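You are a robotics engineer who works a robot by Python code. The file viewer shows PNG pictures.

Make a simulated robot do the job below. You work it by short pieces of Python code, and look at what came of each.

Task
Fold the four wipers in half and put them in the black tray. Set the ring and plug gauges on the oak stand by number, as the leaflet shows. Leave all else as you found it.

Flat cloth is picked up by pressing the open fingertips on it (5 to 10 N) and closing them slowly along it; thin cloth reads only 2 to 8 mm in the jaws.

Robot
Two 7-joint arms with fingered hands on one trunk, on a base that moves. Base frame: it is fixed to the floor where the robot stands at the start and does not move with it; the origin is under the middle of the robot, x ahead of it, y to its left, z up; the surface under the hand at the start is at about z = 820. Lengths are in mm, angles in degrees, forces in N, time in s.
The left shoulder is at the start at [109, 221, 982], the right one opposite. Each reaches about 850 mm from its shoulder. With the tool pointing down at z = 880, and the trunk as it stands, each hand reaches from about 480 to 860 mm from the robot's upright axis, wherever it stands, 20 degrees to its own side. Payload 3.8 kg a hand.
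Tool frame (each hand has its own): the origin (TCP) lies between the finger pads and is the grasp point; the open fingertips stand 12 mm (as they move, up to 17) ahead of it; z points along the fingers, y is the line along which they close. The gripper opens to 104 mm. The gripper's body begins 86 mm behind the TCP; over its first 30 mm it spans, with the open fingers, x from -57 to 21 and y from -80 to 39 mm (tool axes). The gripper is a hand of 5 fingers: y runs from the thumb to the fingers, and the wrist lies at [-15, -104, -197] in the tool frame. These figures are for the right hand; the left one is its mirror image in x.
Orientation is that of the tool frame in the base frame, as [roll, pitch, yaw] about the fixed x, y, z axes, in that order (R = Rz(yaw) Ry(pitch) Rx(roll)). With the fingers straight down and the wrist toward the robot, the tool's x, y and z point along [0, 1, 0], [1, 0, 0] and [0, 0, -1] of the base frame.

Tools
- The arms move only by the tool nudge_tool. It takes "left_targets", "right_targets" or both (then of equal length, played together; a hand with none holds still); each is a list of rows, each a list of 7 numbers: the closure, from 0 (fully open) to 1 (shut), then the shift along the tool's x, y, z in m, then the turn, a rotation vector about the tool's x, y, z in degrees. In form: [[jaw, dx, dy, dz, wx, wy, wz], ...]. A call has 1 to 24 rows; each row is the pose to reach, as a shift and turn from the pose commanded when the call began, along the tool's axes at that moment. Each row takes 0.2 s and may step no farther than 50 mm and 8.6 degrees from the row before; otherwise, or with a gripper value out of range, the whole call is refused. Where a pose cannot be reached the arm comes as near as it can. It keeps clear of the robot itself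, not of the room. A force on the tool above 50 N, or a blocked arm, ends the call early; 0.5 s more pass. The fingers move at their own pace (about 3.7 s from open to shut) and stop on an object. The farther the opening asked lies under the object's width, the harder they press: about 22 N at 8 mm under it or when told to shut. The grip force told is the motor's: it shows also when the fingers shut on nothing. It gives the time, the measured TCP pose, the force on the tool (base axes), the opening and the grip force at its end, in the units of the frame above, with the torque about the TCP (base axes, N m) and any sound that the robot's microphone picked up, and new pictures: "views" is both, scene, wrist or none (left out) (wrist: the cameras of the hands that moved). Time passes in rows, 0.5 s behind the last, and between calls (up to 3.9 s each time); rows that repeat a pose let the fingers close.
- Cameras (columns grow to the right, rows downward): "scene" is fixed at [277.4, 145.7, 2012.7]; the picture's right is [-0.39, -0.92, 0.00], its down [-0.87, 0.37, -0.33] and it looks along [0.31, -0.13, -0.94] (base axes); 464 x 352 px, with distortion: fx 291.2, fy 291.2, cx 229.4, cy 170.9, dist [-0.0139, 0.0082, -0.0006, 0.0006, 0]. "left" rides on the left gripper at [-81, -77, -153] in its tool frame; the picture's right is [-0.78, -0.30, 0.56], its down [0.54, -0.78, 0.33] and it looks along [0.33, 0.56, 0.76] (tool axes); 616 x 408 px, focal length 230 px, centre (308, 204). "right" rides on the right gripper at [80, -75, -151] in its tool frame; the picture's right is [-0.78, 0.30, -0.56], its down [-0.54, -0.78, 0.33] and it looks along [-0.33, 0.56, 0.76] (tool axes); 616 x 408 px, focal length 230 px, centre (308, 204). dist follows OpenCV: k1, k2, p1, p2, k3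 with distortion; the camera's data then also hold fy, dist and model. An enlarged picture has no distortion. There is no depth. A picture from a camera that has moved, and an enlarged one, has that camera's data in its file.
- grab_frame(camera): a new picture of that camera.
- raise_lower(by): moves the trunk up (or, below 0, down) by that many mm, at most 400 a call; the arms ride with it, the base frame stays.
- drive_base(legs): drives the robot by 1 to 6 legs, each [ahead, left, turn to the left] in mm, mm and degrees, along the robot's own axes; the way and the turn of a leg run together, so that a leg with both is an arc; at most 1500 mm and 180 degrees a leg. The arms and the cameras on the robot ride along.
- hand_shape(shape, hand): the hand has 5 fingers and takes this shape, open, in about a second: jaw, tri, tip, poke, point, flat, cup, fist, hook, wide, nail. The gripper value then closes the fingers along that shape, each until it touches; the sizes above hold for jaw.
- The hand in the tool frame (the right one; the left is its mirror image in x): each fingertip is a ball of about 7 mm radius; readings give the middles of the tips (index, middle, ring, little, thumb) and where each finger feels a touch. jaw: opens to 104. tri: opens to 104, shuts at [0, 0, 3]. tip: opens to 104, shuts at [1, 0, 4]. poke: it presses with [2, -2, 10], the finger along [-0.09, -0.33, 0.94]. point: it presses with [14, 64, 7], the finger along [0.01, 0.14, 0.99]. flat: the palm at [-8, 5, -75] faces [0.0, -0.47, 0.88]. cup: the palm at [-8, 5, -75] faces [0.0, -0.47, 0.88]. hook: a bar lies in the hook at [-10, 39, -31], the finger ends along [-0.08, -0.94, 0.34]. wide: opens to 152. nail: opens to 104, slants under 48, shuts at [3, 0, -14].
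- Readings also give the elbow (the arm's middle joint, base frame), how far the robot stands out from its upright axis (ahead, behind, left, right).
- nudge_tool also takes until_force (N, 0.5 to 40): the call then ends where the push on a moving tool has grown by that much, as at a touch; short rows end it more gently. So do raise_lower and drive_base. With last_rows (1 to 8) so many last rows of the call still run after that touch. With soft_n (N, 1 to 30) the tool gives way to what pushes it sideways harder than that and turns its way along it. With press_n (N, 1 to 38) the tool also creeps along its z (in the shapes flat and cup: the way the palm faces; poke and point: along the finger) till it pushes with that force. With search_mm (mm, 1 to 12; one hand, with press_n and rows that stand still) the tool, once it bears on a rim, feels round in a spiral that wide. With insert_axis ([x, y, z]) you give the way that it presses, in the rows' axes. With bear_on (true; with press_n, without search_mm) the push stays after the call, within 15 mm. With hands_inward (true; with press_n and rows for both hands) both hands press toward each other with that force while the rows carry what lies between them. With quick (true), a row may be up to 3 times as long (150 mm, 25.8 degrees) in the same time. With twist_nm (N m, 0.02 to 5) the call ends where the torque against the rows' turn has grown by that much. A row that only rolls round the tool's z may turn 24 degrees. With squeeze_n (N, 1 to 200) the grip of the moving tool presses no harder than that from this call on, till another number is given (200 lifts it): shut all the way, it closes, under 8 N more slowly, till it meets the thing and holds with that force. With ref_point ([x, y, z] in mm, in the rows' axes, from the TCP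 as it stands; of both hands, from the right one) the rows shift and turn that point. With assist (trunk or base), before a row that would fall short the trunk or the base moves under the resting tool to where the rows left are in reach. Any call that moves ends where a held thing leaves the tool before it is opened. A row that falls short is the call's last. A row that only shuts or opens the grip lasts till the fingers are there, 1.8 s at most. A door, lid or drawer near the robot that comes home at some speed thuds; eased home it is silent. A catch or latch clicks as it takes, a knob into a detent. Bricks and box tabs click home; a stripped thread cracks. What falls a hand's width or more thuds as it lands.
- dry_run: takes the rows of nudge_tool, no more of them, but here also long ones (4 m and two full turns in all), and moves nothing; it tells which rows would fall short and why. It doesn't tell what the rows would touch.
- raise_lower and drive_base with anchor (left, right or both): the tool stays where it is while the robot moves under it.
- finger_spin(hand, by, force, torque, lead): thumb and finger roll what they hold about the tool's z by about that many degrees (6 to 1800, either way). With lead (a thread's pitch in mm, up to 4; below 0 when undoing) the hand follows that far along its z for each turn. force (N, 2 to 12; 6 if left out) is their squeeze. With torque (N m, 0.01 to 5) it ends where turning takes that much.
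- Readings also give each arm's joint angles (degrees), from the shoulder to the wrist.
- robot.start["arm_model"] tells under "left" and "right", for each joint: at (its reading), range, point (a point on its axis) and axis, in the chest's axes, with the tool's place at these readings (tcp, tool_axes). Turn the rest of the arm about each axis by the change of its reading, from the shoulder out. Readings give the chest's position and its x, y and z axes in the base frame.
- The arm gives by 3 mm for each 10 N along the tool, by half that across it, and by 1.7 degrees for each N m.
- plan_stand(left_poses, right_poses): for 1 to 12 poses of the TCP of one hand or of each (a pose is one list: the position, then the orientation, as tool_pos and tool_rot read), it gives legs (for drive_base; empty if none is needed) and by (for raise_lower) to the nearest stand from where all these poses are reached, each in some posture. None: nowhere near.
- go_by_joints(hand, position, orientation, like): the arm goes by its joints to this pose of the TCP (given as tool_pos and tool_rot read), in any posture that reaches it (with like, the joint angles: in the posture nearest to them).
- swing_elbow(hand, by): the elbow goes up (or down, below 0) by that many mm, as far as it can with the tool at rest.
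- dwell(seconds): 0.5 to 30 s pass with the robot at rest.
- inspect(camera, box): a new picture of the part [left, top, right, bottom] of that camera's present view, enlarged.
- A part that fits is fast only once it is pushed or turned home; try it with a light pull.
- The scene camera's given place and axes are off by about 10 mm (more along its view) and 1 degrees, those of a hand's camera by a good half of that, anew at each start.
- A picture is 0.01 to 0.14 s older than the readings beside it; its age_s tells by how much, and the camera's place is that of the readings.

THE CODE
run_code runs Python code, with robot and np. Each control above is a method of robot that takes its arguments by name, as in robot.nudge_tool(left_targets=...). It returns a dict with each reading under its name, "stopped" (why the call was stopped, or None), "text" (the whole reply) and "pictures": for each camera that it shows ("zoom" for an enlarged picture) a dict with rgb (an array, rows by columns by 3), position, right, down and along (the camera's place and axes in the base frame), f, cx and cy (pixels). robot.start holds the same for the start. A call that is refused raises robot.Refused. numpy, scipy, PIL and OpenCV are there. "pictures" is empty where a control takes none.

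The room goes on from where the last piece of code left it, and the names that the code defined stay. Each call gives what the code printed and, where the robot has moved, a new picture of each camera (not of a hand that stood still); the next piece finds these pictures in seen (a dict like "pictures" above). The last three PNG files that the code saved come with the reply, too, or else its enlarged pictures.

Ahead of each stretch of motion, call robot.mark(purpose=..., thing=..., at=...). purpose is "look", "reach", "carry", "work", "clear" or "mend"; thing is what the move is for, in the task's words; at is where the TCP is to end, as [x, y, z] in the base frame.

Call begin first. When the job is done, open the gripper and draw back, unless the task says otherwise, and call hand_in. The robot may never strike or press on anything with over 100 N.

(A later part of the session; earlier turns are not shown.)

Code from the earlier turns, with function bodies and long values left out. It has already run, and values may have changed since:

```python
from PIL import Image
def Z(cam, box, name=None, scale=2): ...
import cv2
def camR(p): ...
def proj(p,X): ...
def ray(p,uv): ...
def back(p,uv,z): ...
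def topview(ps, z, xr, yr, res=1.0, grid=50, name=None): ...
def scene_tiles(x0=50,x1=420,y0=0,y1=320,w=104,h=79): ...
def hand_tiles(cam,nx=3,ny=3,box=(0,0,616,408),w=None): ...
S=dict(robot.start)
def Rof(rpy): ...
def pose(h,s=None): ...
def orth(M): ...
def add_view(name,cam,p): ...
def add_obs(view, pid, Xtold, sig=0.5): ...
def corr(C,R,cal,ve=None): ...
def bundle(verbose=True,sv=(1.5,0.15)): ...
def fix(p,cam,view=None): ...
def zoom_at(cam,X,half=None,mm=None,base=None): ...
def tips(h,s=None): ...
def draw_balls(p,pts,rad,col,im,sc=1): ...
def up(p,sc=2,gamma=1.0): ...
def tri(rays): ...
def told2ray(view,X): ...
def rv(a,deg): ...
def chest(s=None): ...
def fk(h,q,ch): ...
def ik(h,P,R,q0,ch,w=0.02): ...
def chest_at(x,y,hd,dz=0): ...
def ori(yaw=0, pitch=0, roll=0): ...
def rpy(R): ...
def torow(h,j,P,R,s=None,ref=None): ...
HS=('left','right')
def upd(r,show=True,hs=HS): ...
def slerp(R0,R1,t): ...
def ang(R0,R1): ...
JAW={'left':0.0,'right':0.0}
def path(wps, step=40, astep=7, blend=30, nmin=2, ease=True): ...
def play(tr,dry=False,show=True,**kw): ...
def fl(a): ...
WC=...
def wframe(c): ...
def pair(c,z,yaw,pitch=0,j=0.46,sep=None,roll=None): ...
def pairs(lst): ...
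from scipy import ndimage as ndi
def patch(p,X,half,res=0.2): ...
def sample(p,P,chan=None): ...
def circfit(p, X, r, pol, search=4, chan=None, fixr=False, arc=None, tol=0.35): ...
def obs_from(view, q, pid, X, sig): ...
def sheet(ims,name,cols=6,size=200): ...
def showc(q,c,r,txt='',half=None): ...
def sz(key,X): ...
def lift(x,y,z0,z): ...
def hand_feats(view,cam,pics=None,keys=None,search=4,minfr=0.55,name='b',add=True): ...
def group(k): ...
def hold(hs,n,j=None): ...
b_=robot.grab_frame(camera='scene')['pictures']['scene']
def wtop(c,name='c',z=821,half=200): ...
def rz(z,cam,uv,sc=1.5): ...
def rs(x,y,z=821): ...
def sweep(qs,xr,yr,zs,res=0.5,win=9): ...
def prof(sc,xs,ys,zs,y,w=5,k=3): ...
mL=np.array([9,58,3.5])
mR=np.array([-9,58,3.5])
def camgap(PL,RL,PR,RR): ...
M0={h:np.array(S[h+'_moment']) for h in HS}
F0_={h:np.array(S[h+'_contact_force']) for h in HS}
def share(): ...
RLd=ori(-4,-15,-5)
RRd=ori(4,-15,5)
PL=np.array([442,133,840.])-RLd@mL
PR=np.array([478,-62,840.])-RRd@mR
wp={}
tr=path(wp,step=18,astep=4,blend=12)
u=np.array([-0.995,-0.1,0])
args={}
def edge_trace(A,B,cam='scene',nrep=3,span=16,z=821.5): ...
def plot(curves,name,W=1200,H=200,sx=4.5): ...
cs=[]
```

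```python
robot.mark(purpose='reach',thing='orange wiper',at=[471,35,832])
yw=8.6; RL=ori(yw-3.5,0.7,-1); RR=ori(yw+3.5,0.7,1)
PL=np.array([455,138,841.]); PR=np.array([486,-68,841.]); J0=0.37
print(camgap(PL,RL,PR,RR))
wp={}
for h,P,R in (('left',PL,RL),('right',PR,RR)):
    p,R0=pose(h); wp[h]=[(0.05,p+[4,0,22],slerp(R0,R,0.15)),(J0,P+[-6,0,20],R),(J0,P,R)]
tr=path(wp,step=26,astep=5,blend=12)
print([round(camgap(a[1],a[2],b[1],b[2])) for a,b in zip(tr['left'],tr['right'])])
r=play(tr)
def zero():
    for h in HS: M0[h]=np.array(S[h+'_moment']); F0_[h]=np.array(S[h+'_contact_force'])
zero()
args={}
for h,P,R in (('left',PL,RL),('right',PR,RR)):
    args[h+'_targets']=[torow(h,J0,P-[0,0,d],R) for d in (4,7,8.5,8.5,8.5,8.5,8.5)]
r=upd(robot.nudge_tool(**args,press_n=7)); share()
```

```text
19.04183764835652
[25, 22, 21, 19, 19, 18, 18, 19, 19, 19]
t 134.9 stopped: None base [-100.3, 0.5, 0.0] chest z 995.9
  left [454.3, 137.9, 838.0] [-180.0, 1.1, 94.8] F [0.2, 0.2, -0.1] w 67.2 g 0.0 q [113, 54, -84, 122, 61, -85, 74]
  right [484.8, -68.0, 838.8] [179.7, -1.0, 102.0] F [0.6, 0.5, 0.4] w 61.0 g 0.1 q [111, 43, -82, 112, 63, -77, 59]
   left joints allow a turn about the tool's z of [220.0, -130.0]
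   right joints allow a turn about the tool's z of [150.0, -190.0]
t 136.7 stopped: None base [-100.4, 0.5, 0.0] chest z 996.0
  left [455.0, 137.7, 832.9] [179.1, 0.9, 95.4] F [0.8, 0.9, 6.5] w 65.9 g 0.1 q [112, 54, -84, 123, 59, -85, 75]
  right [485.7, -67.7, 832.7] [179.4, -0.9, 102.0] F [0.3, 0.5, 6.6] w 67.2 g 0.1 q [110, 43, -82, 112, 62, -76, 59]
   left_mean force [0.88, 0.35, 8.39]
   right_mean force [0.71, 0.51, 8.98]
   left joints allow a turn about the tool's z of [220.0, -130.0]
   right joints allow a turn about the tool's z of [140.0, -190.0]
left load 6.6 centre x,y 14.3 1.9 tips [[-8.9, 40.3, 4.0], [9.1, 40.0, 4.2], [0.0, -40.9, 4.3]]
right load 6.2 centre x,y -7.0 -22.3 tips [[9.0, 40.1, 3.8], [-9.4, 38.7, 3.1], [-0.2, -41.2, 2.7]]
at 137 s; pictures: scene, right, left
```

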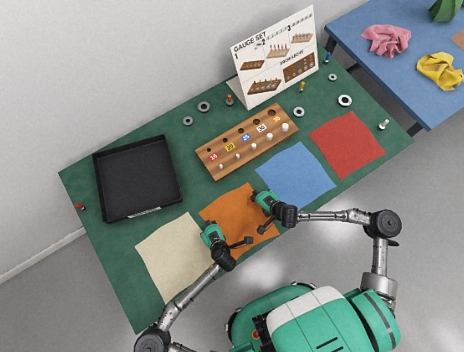

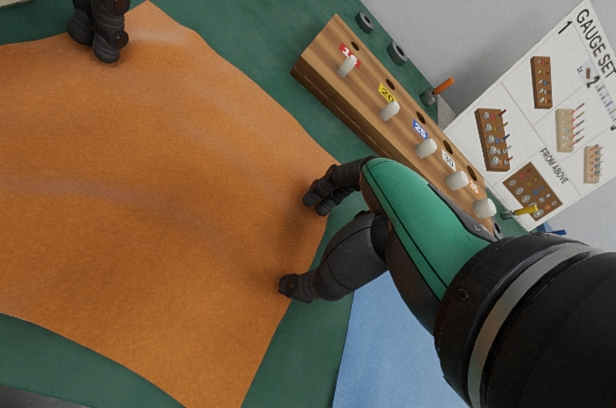

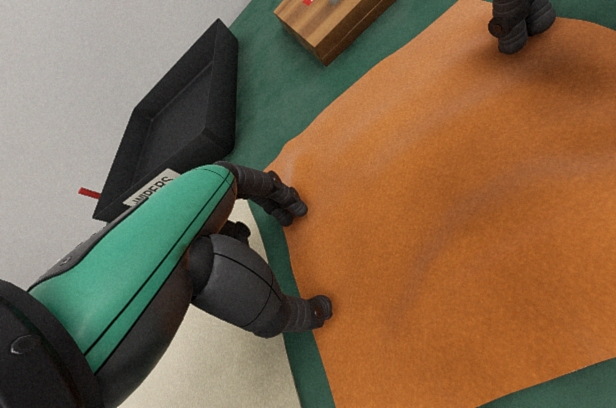

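```python
robot.mark(purpose='work',thing='orange wiper',at=[471,35,832])
rows=[[1.0,0,0,0,0,0,0]]*3
r=upd(robot.nudge_tool(left_targets=rows,right_targets=rows,press_n=7,squeeze_n=7)); JAW.update(left=1.0,right=1.0); share()
_=Z('right',[0,0,360,330],'a',1.5); _=Z('left',[256,0,616,330],'b',1.5)
_=wtop([480,25])
```

```text
t 140.8 stopped: None base [-100.4, 0.5, 0.0] chest z 996.2
  left [451.5, 137.2, 832.5] [179.4, 0.9, 95.3] F [-5.1, -0.7, 8.0] w 24.6 g 7.2 q [112, 54, -84, 123, 59, -85, 75]
  right [483.5, -67.8, 832.1] [179.5, -1.0, 102.1] F [-3.5, 0.1, 6.4] w 11.1 g 7.2 q [110, 43, -82, 112, 62, -76, 59]
   left_mean force [-4.73, -0.67, 7.76]
   right_mean force [-3.27, -0.4, 6.14]
   left joints allow a turn about the tool's z of [220.0, -130.0]
   right joints allow a turn about the tool's z of [140.0, -190.0]
left load 8.1 centre x,y 12.2 -36.1 tips [[-7.7, -4.2, 1.4], [8.8, 25.2, 2.9], [0.0, -29.5, 2.7]]
right load 6.0 centre x,y 0.2 -14.4 tips [[7.2, -3.5, 1.6], [-9.0, 11.5, 2.8], [-0.1, -21.7, 2.6]]
at 141 s; pictures: scene, right, left, a.png, b.png, c.png
```

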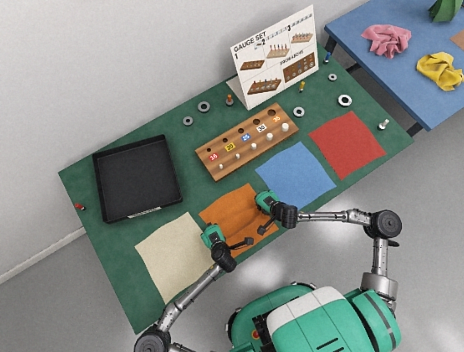

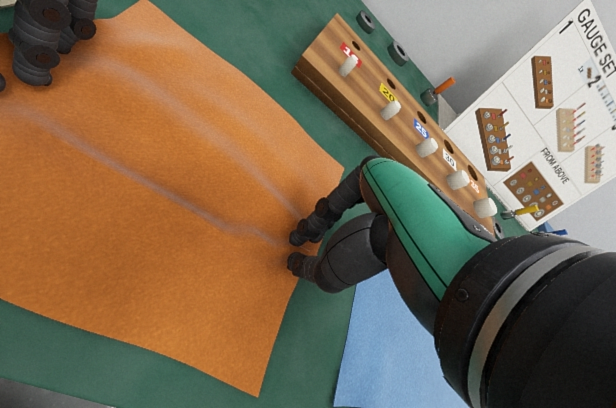

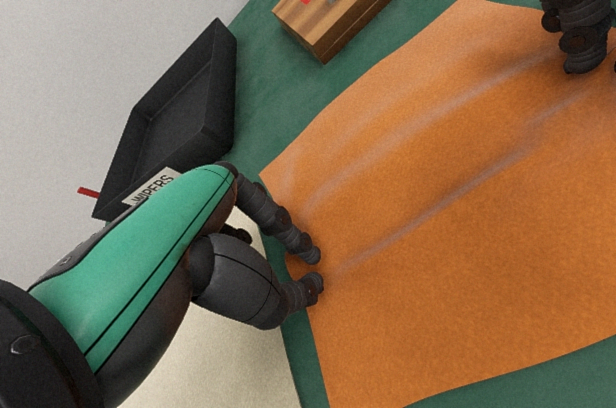

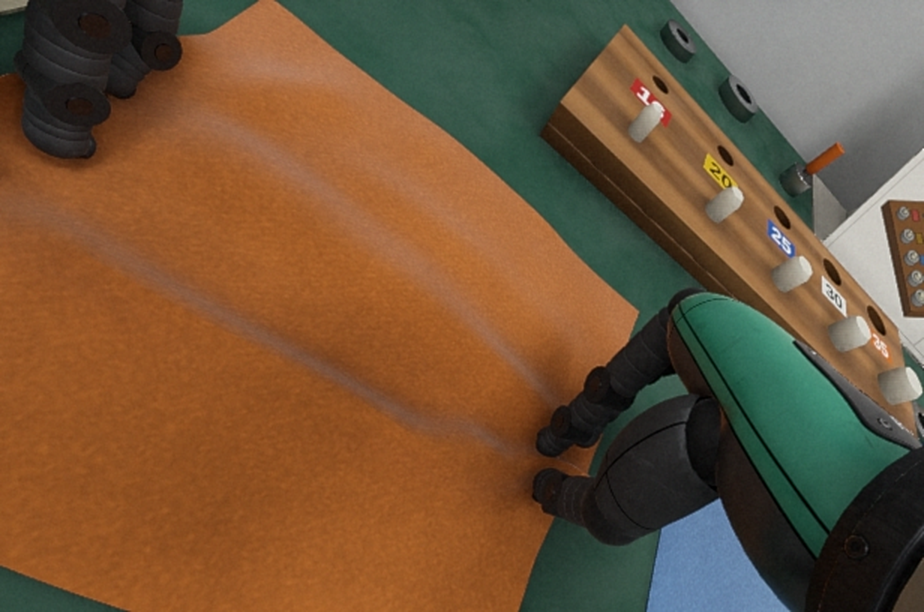

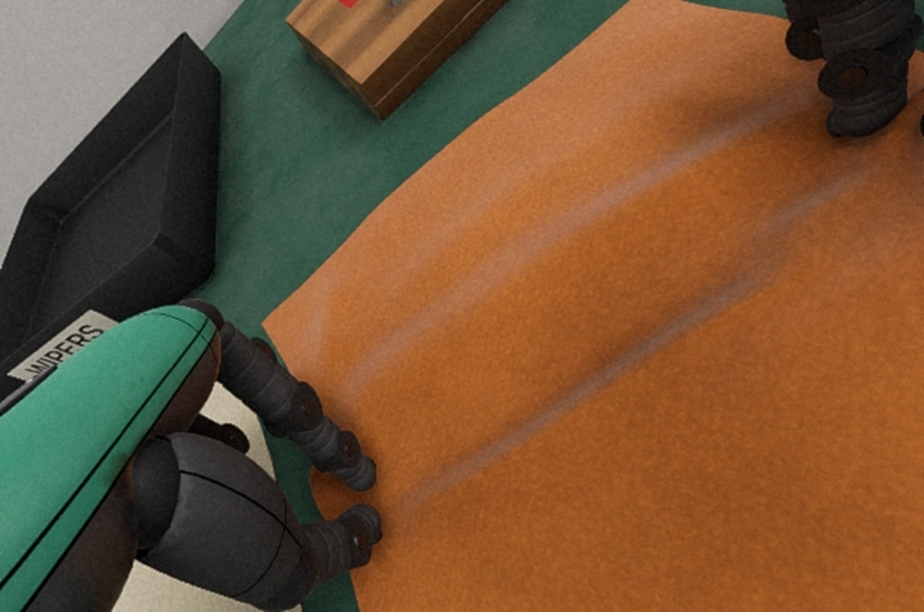

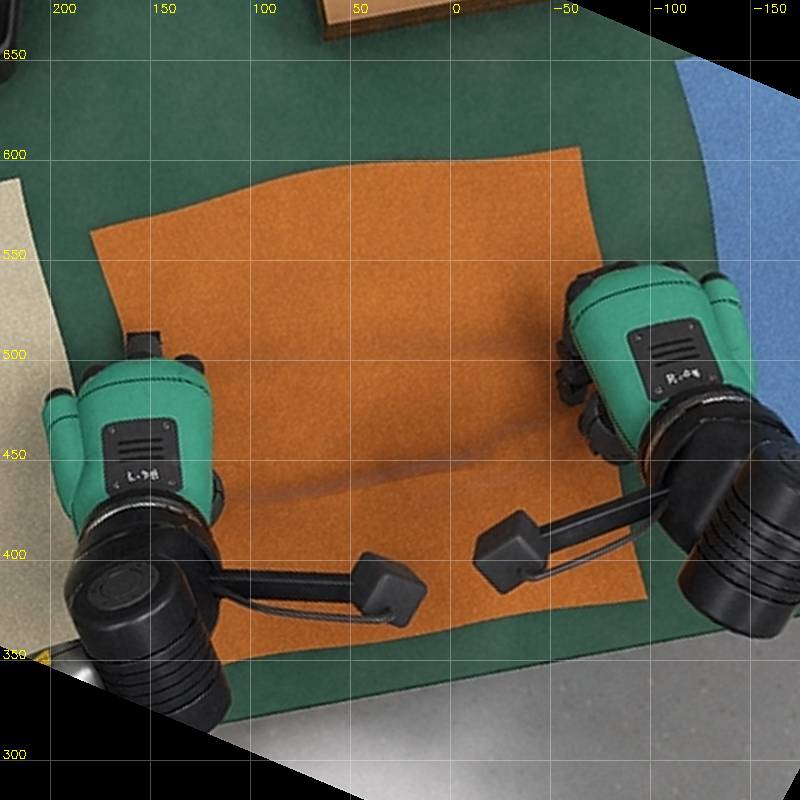

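```python
rows=[[1.0,0,0,0,0,0,0]]*4
r=upd(robot.nudge_tool(left_targets=rows,right_targets=rows,press_n=4,squeeze_n=15)); share()
_=Z('right',[0,0,140,140],'a',1.5); _=Z('left',[220,190,380,350],'b',1.5); _=Z('right',[230,170,390,330],'c',1.5)
```

```text
t 142.6 stopped: None base [-100.4, 0.5, 0.0] chest z 996.1
  left [454.2, 136.9, 830.0] [179.0, 1.0, 95.3] F [-1.2, -1.6, 3.3] w 10.8 g 14.5 q [112, 54, -84, 123, 58, -84, 75]
  right [484.5, -68.1, 831.1] [179.4, -1.0, 102.0] F [-1.9, 1.4, 3.5] w 3.2 g 15.0 q [110, 44, -82, 112, 61, -76, 59]
   left_mean force [-1.31, -0.8, 2.68]
   right_mean force [-2.2, 0.91, 3.96]
   left joints allow a turn about the tool's z of [220.0, -130.0]
   right joints allow a turn about the tool's z of [140.0, -190.0]
left load 3.4 centre x,y 3.0 1.8 tips [[-6.4, -4.0, 2.1], [8.4, 11.9, -0.3], [0.8, -10.3, -0.2]]
right load 3.1 centre x,y -14.7 6.1 tips [[9.1, -1.5, 2.7], [-9.5, 1.9, -0.2], [-0.2, -13.1, 0.2]]
at 143 s; pictures: scene, right, left, a.png, b.png, c.png
```

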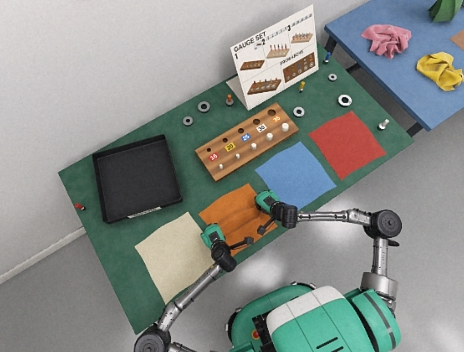

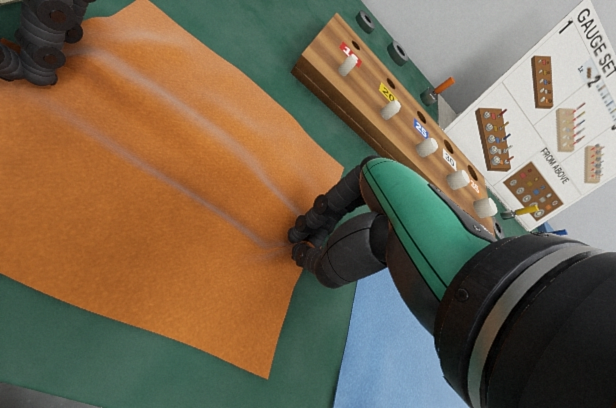

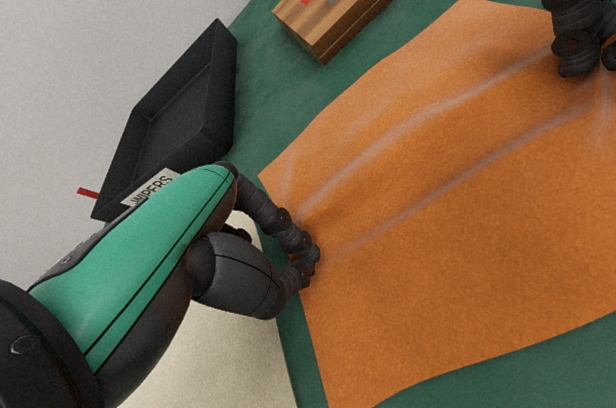

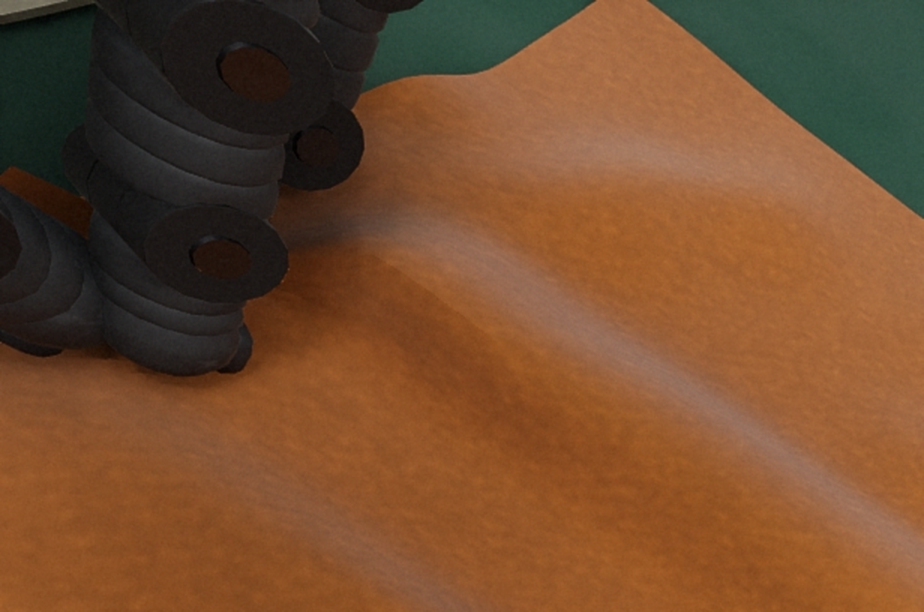

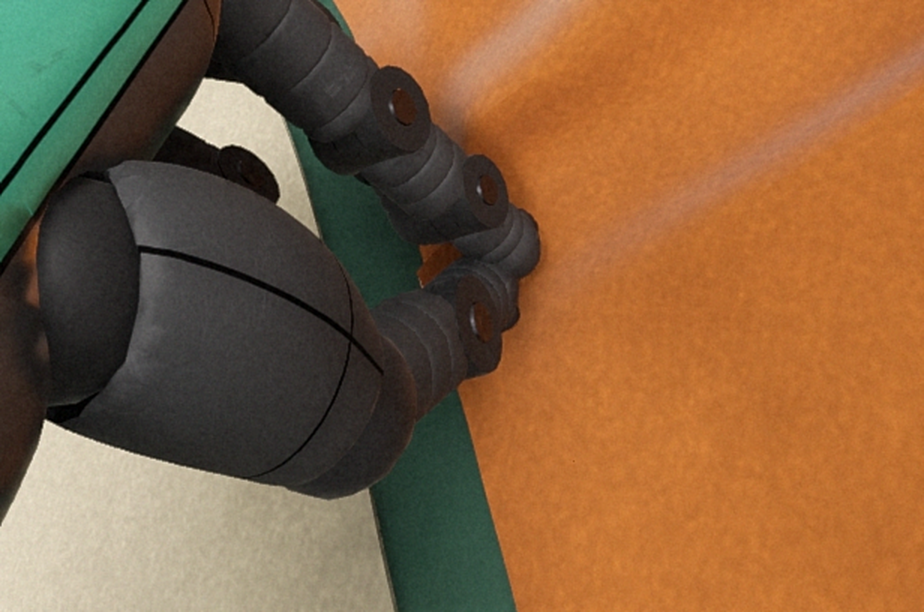

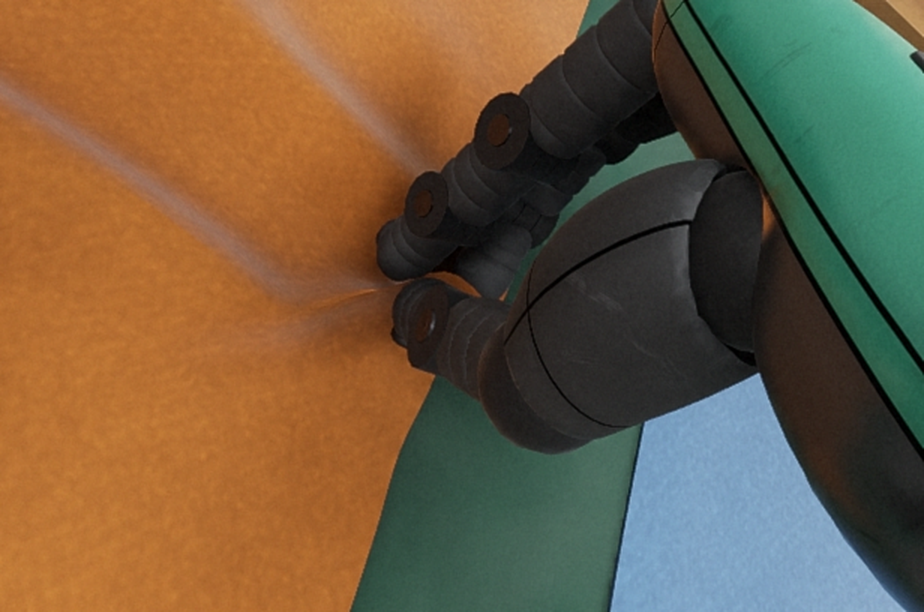

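```python
robot.mark(purpose='work',thing='orange wiper',at=[470,35,868])
tr={}
for h in HS:
    p,R=pose(h); tr[h]=[(1.0,p+[0,0,d],R) for d in (2,5,9,14,20,26,32,36,38)]
r=play(tr)
for h in HS: print(np.array(S[h+'_fingertips'])[[0,1,4]].tolist())
_=Z('right',[0,0,360,330],'a',1.5); _=Z('left',[200,100,616,400],'b',1.5)
_=wtop([480,25])
```

```text
t 143.7 stopped: stopped in row 4 (left hand): the held thing left the tool; the commanded pose is now the measured one base [-100.3, 0.5, 0.0] chest z 995.8
  left [455.0, 137.6, 841.8] [179.1, 1.0, 95.4] F [0.0, 0.1, 0.0] w 5.4 g 0.0 q [113, 54, -83, 123, 60, -86, 74]
  right [485.9, -68.1, 841.8] [179.4, -1.0, 102.0] F [0.3, 0.6, 0.2] w 3.0 g 15.1 q [111, 43, -81, 112, 63, -77, 59]
   left joints allow a turn about the tool's z of [220.0, -130.0]
   right joints allow a turn about the tool's z of [150.0, -190.0]
   stopped in row 4 (left hand) the held thing left the tool; the commanded pose is now the measured one
[[-8.1, -1.3, 1.9], [9.0, 12.7, 2.6], [0.7, -11.5, 1.9]]
[[9.9, -1.7, 2.8], [-8.9, 3.1, -0.2], [-0.9, -11.0, 1.0]]
at 144 s; pictures: scene, right, left, a.png, b.png, c.png
```

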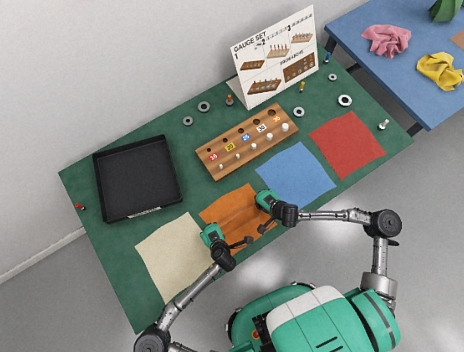

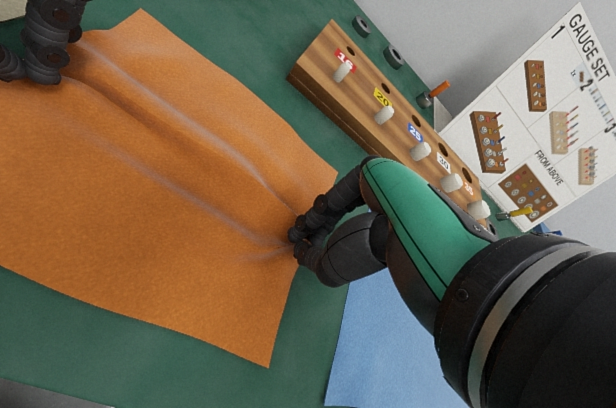

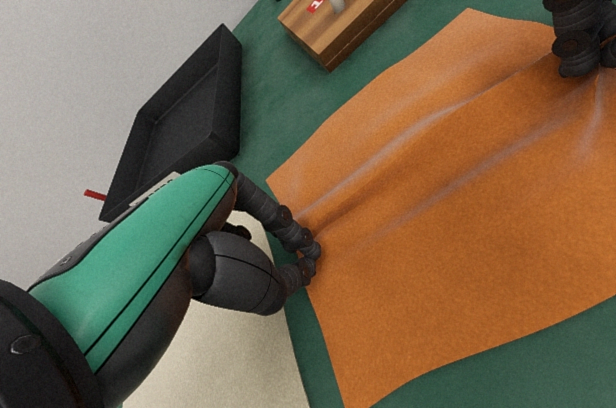

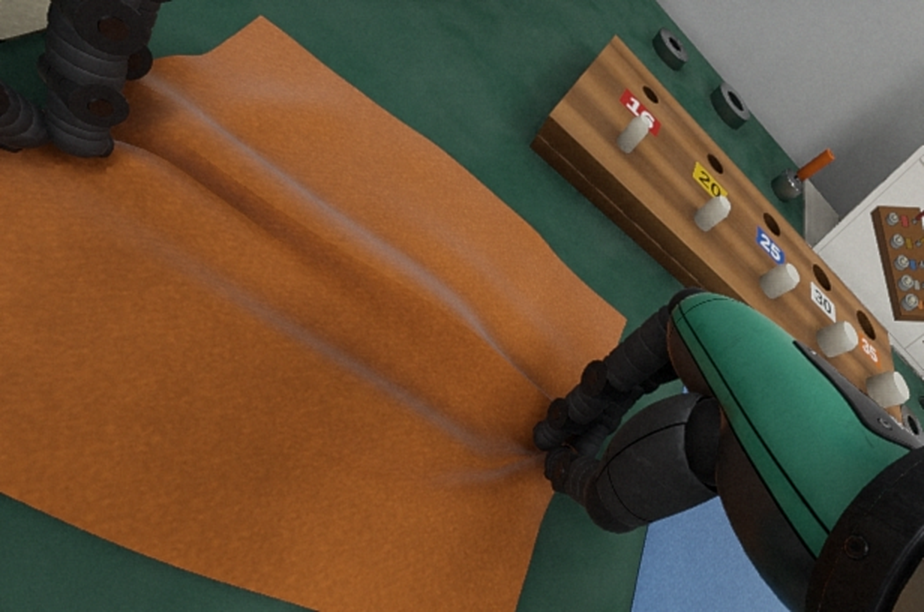

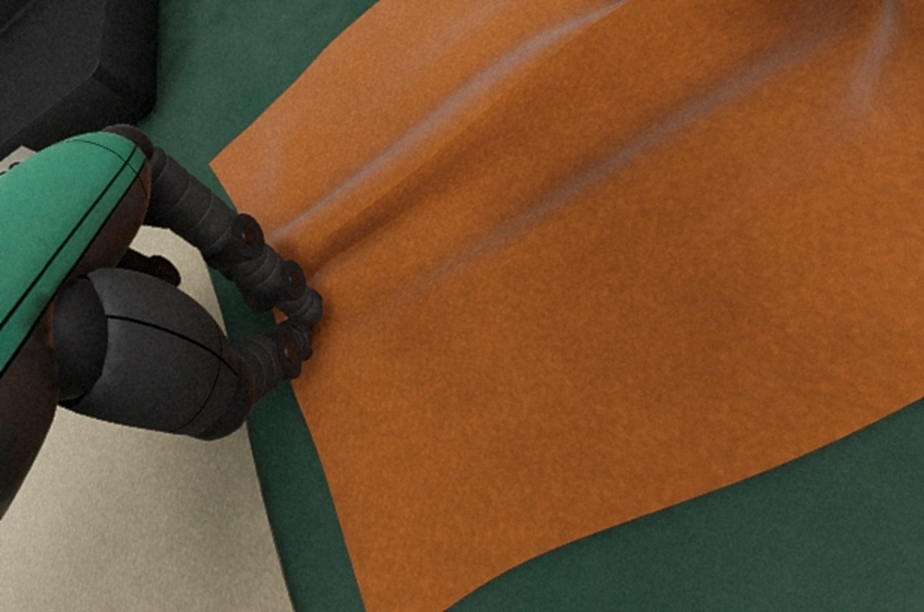

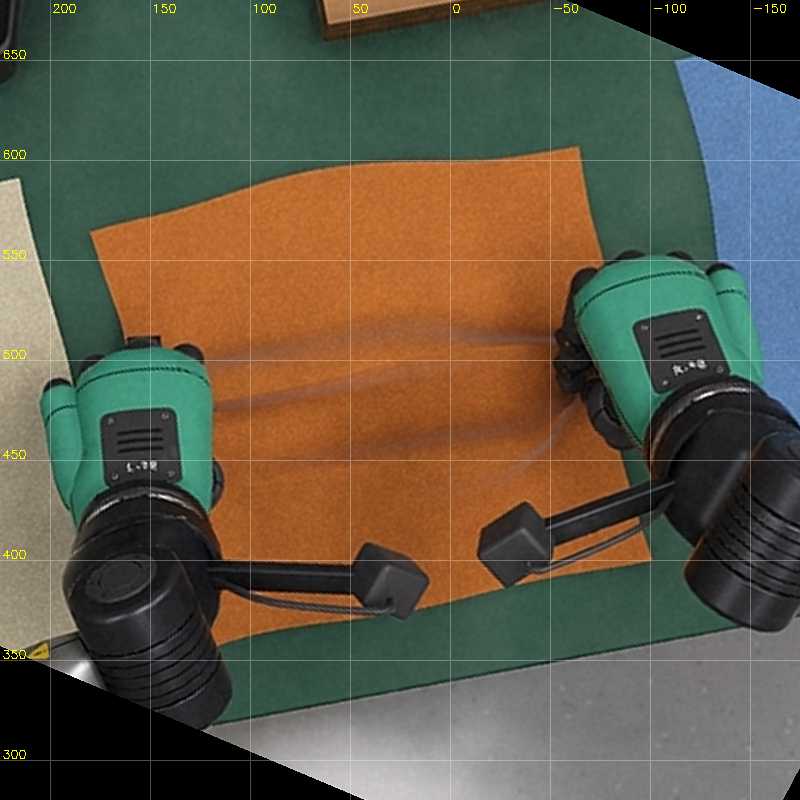

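```python
robot.mark(purpose='mend',thing='orange wiper',at=[486,-68,890])
pl,Rl=pose('left'); pr,Rr=pose('right')
tr={'left':[],'right':[]}
for i,t in enumerate((0.06,0.17,0.32,0.48,0.64,0.79,0.92,1.0)):
    tr['left'].append((max(0.4,0.85-0.1*i),pl+np.array([8,0,30])*min(1,t*1.4),Rl))
    tr['right'].append((1.0,pr+np.array([0,0,48])*t,Rr))
r=play(tr)
_=Z('right',[0,0,360,330],'a',1.5); _=Z('left',[200,100,616,400],'b',1.5)
_=wtop([480,25])
```

```text
t 145.8 stopped: None base [-100.3, 0.5, 0.0] chest z 995.7
  left [463.2, 136.9, 871.6] [179.1, 0.9, 95.4] F [0.3, 0.1, -0.5] w 61.3 g 0.0 q [115, 52, -80, 120, 63, -88, 72]
  right [486.0, -68.1, 889.8] [179.5, -0.9, 102.0] F [1.0, 0.5, 0.3] w 2.7 g 15.2 q [115, 42, -77, 110, 68, -82, 56]
   left joints allow a turn about the tool's z of [210.0, -130.0]
   right joints allow a turn about the tool's z of [140.0, -140.0]
at 146 s; pictures: scene, right, left, a.png, b.png, c.png
```

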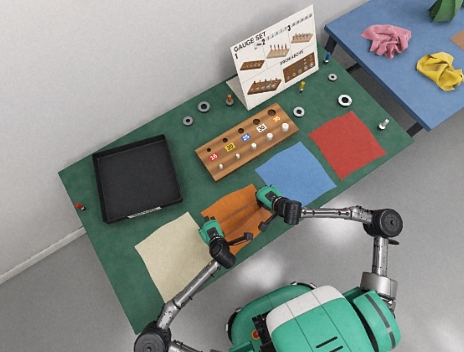

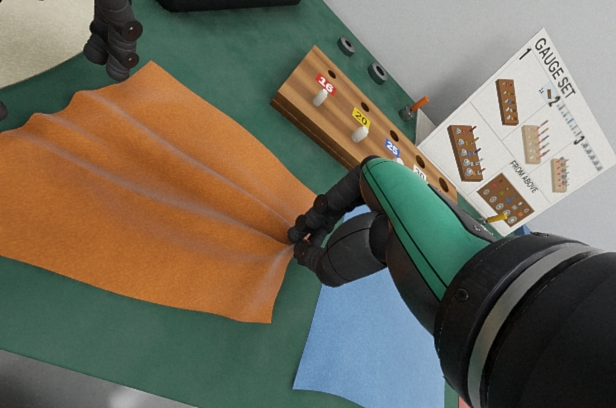

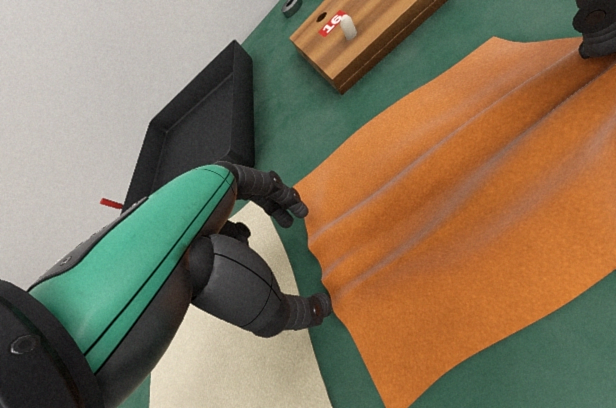

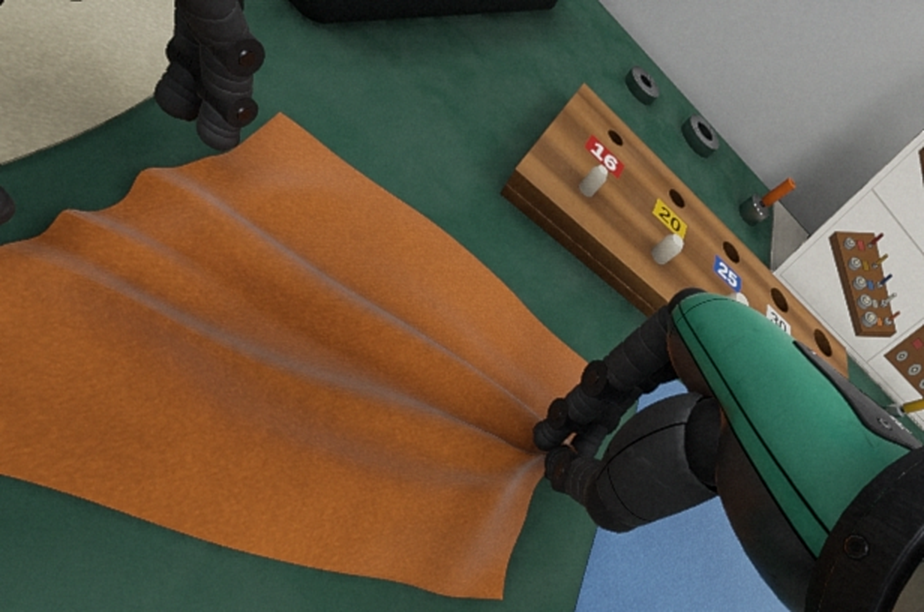

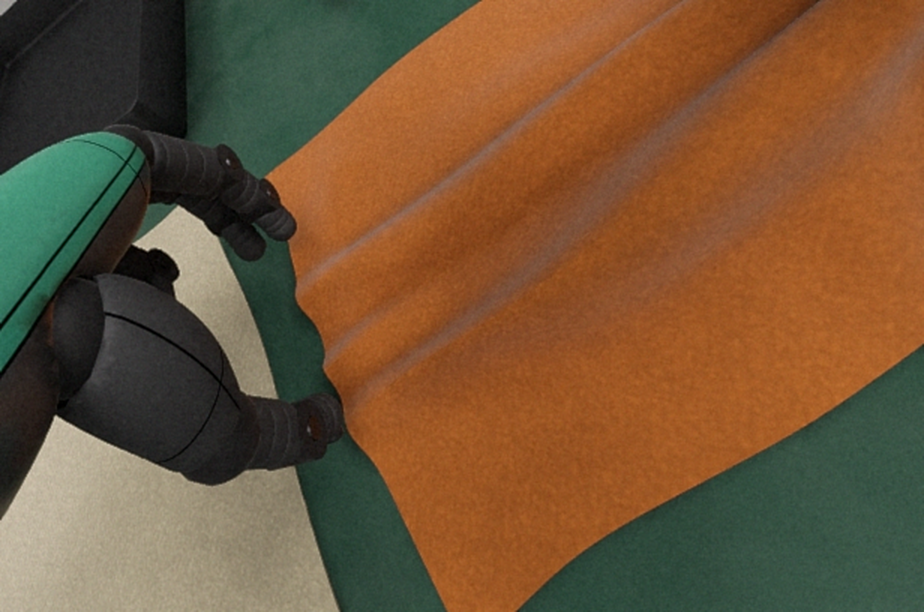

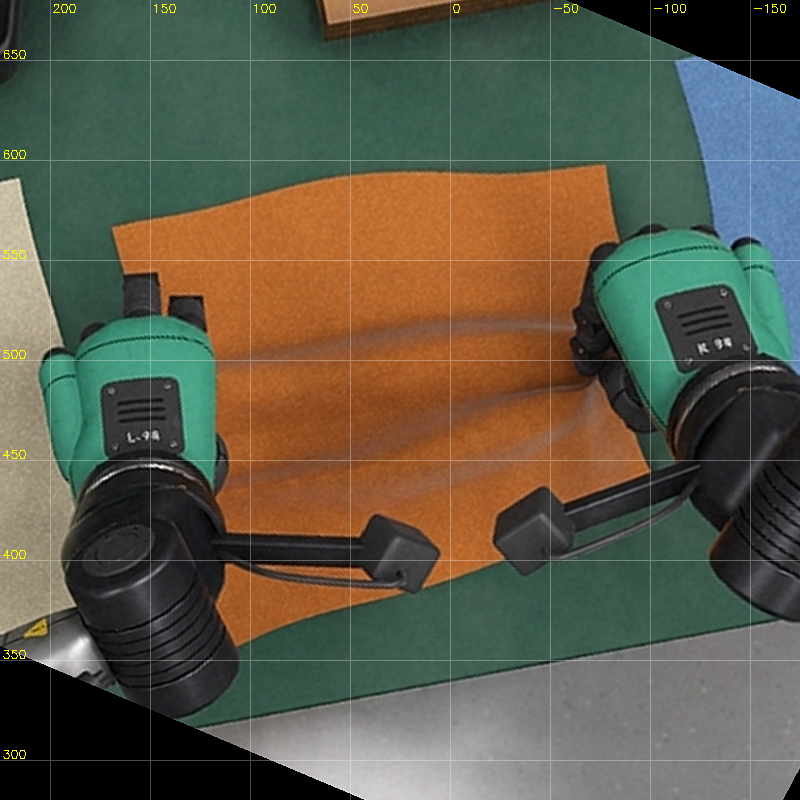

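```python
zr=Z('right',[0,40,180,160],'a',1.5); zl=Z('left',[270,190,420,408],'b',1.5)
qs=[fix(zoom_at(h,[460,125,825],mm=75),h) for h in HS]; zs=np.arange(808,850,0.5)
xs,ys,zb,cf,sc=sweep(qs,(385,535),(90,150),zs,win=7)
Image.fromarray(np.vstack([prof(sc,xs,ys,zs,y,8) for y in (140,125,108)])).save('c.png')
```

```text
at 146 s; pictures: a.png, b.png, c.png
```

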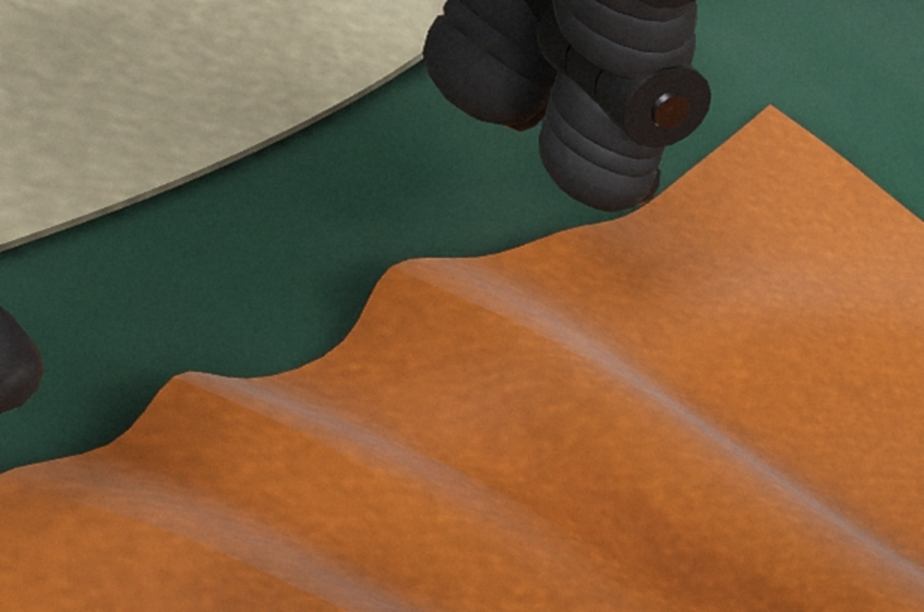

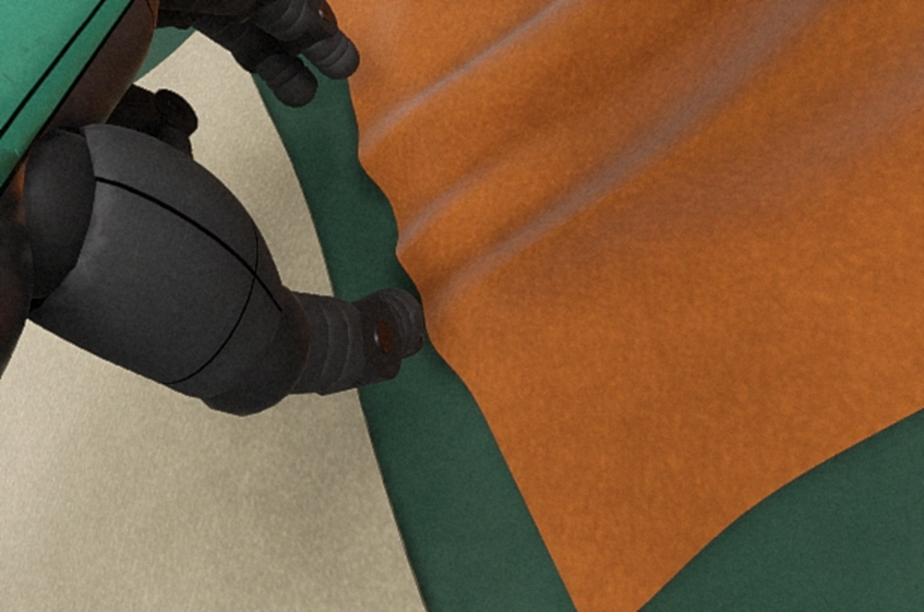

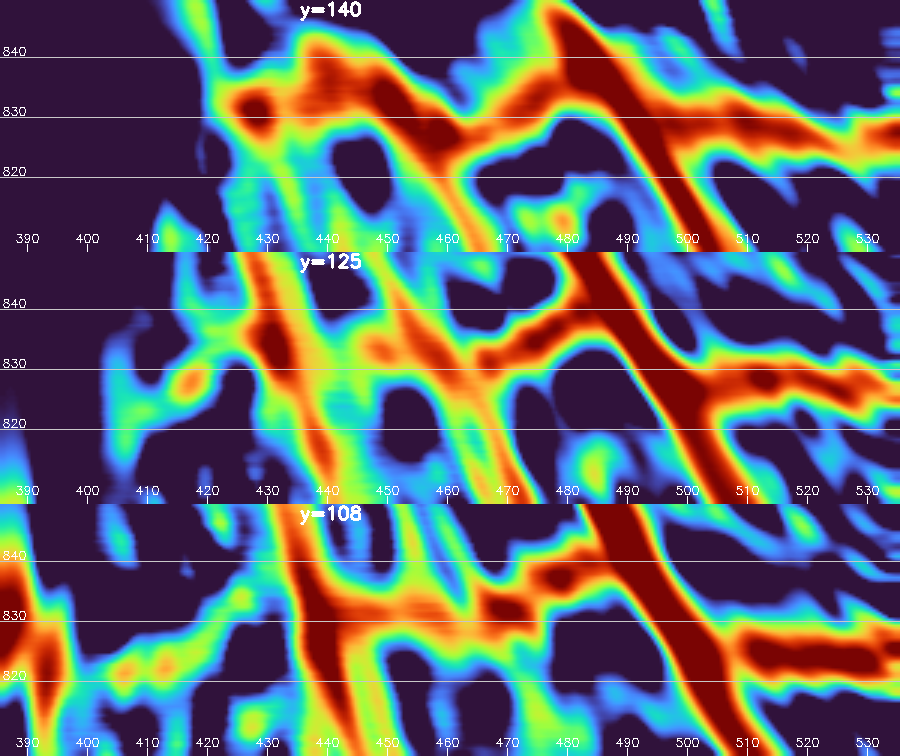

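```python
robot.mark(purpose='mend',thing='orange wiper',at=[453,130,832])
RL=ori(9,0,0); PL=np.array([453,130,841.]); J0=0.71
p,R0=pose('left')
tr={'left':[(min(J0,0.4+0.08*i),p+(PL-p)*np.array([min(1,t*1.6),min(1,t*1.6),t]),slerp(R0,RL,min(1,t*1.6))) for i,t in enumerate((0.08,0.2,0.35,0.5,0.7,0.88,1.0),1)]}
r=play(tr); zero()
r=upd(robot.nudge_tool(left_targets=[torow('left',J0,PL-[0,0,d],RL) for d in (4,7,8.5,8.5,8.5,8.5,8.5)],press_n=5,squeeze_n=200),True,['left'])
_sh=share
def share(hs=HS):
    for h in hs:
        F=np.array(S[h+'_contact_force'])-F0_[h]; M=np.array(S[h+'_moment'])-M0[h]; p,R=pose(h)
        f=R.T@F; m=R.T@M*1000; z=11.
        if abs(f[2])<0.5: print(h,'no load',np.array(S[h+'_fingertips'])[[0,1,4]].tolist()); continue
        y=(m[0]+z*f[1])/f[2]; x=(z*f[0]-m[1])/f[2]
        print(h,'load',round(-f[2],1),'centre x,y',round(x,1),round(y,1),'tips',np.array(S[h+'_fingertips'])[[0,1,4]].tolist())
share(['left'])
zr=Z('right',[0,40,180,200],'a',1.5); zl=Z('left',[230,170,400,340],'b',1.5)
```

```text
t 147.7 stopped: None base [-100.3, 0.5, 0.0] chest z 995.8
  left [453.0, 130.6, 841.1] [-179.9, 0.1, 99.1] F [0.1, -0.1, -0.3] w 32.1 g 5.3 q [113, 51, -82, 122, 60, -90, 78]
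   left joints allow a turn about the tool's z of [220.0, -130.0]
t 149.3 stopped: None base [-100.3, 0.5, 0.0] chest z 995.8
  left [453.3, 129.6, 831.8] [179.8, 0.2, 99.1] F [1.3, -0.6, 4.9] w 24.8 g 0.4 q [112, 51, -83, 122, 58, -90, 79]
   left_mean force [1.31, -0.26, 6.68]
   right_mean force [0.7, 0.69, 0.19]
   left joints allow a turn about the tool's z of [220.0, -120.0]
left load 5.2 centre x,y 1.5 -2.4 tips [[-8.2, 19.0, 3.7], [9.0, 17.5, 3.1], [-0.2, -16.5, 2.0]]
at 149 s; pictures: scene, left, a.png, b.png
```

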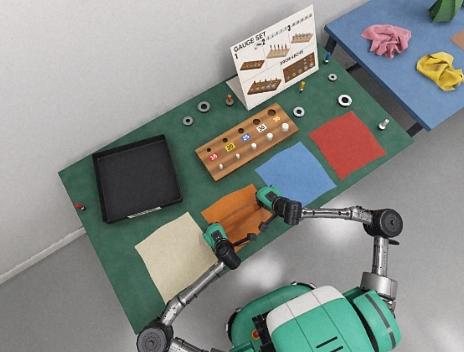

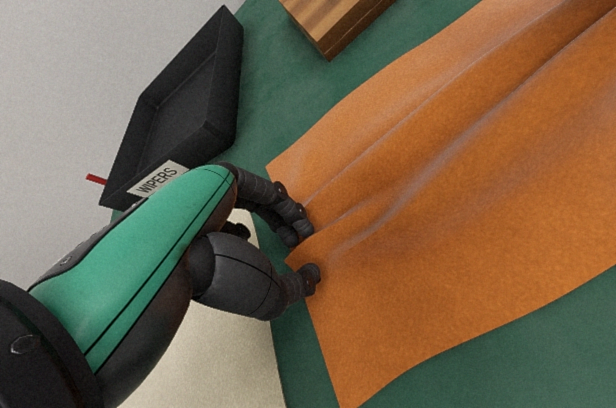

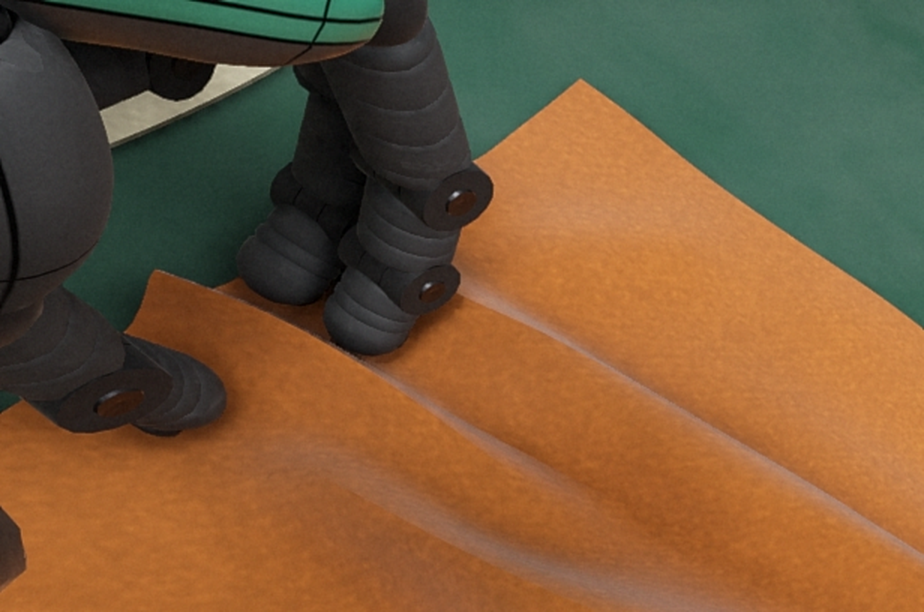

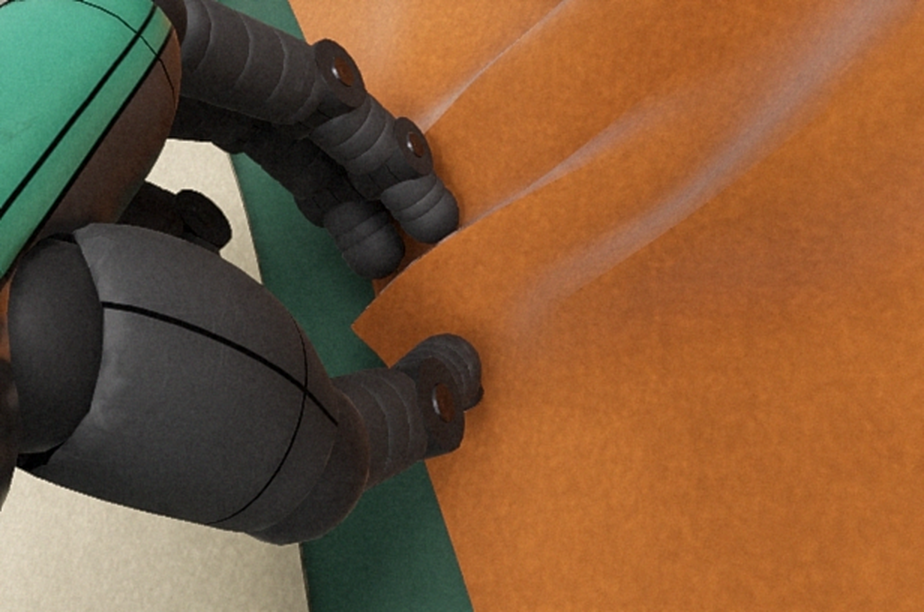

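```python
robot.mark(purpose='work',thing='orange wiper',at=[453,130,878])
r=upd(robot.nudge_tool(left_targets=[[1.0,0,0,0,0,0,0]]*3,press_n=4),True,['left']); JAW['left']=1.0; share(['left'])
if not r['stopped'] and S['left_grasp_force']>10:
    p,R=pose('left'); r=play({'left':[(1.0,p+[0,0,d],R) for d in (3,7,12,18,25,32,39,44,47)]}); share(['left'])
zr=Z('right',[0,0,360,330],'a',1.5); zl=Z('left',[200,100,616,400],'b',1.5); _=wtop([480,25])
```

```text
t 150.6 stopped: None base [-100.3, 0.5, 0.0] chest z 995.8
  left [453.1, 130.6, 831.7] [179.8, 0.2, 99.2] F [1.6, 1.6, 4.2] w 9.2 g 22.0 q [111, 51, -83, 122, 58, -90, 79]
   left_mean force [1.39, 0.83, 3.64]
   right_mean force [0.71, 0.7, 0.05]
   left joints allow a turn about the tool's z of [220.0, -120.0]
left load 4.5 centre x,y -8.9 1.6 tips [[-8.3, 11.1, 3.0], [8.9, 7.0, 0.4], [-2.3, -0.8, -0.8]]
t 153.1 stopped: None base [-100.3, 0.5, 0.0] chest z 995.7
  left [453.1, 130.0, 875.9] [-179.9, 0.1, 99.2] F [0.2, 0.4, -0.1] w 2.2 g 21.9 q [115, 49, -78, 120, 64, -94, 76]
   left joints allow a turn about the tool's z of [220.0, -130.0]
left no load [[-8.5, 10.4, 4.9], [7.9, 6.7, 2.6], [-3.3, -1.1, 0.1]]
at 155 s; pictures: scene, left, a.png, b.png, c.png
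```

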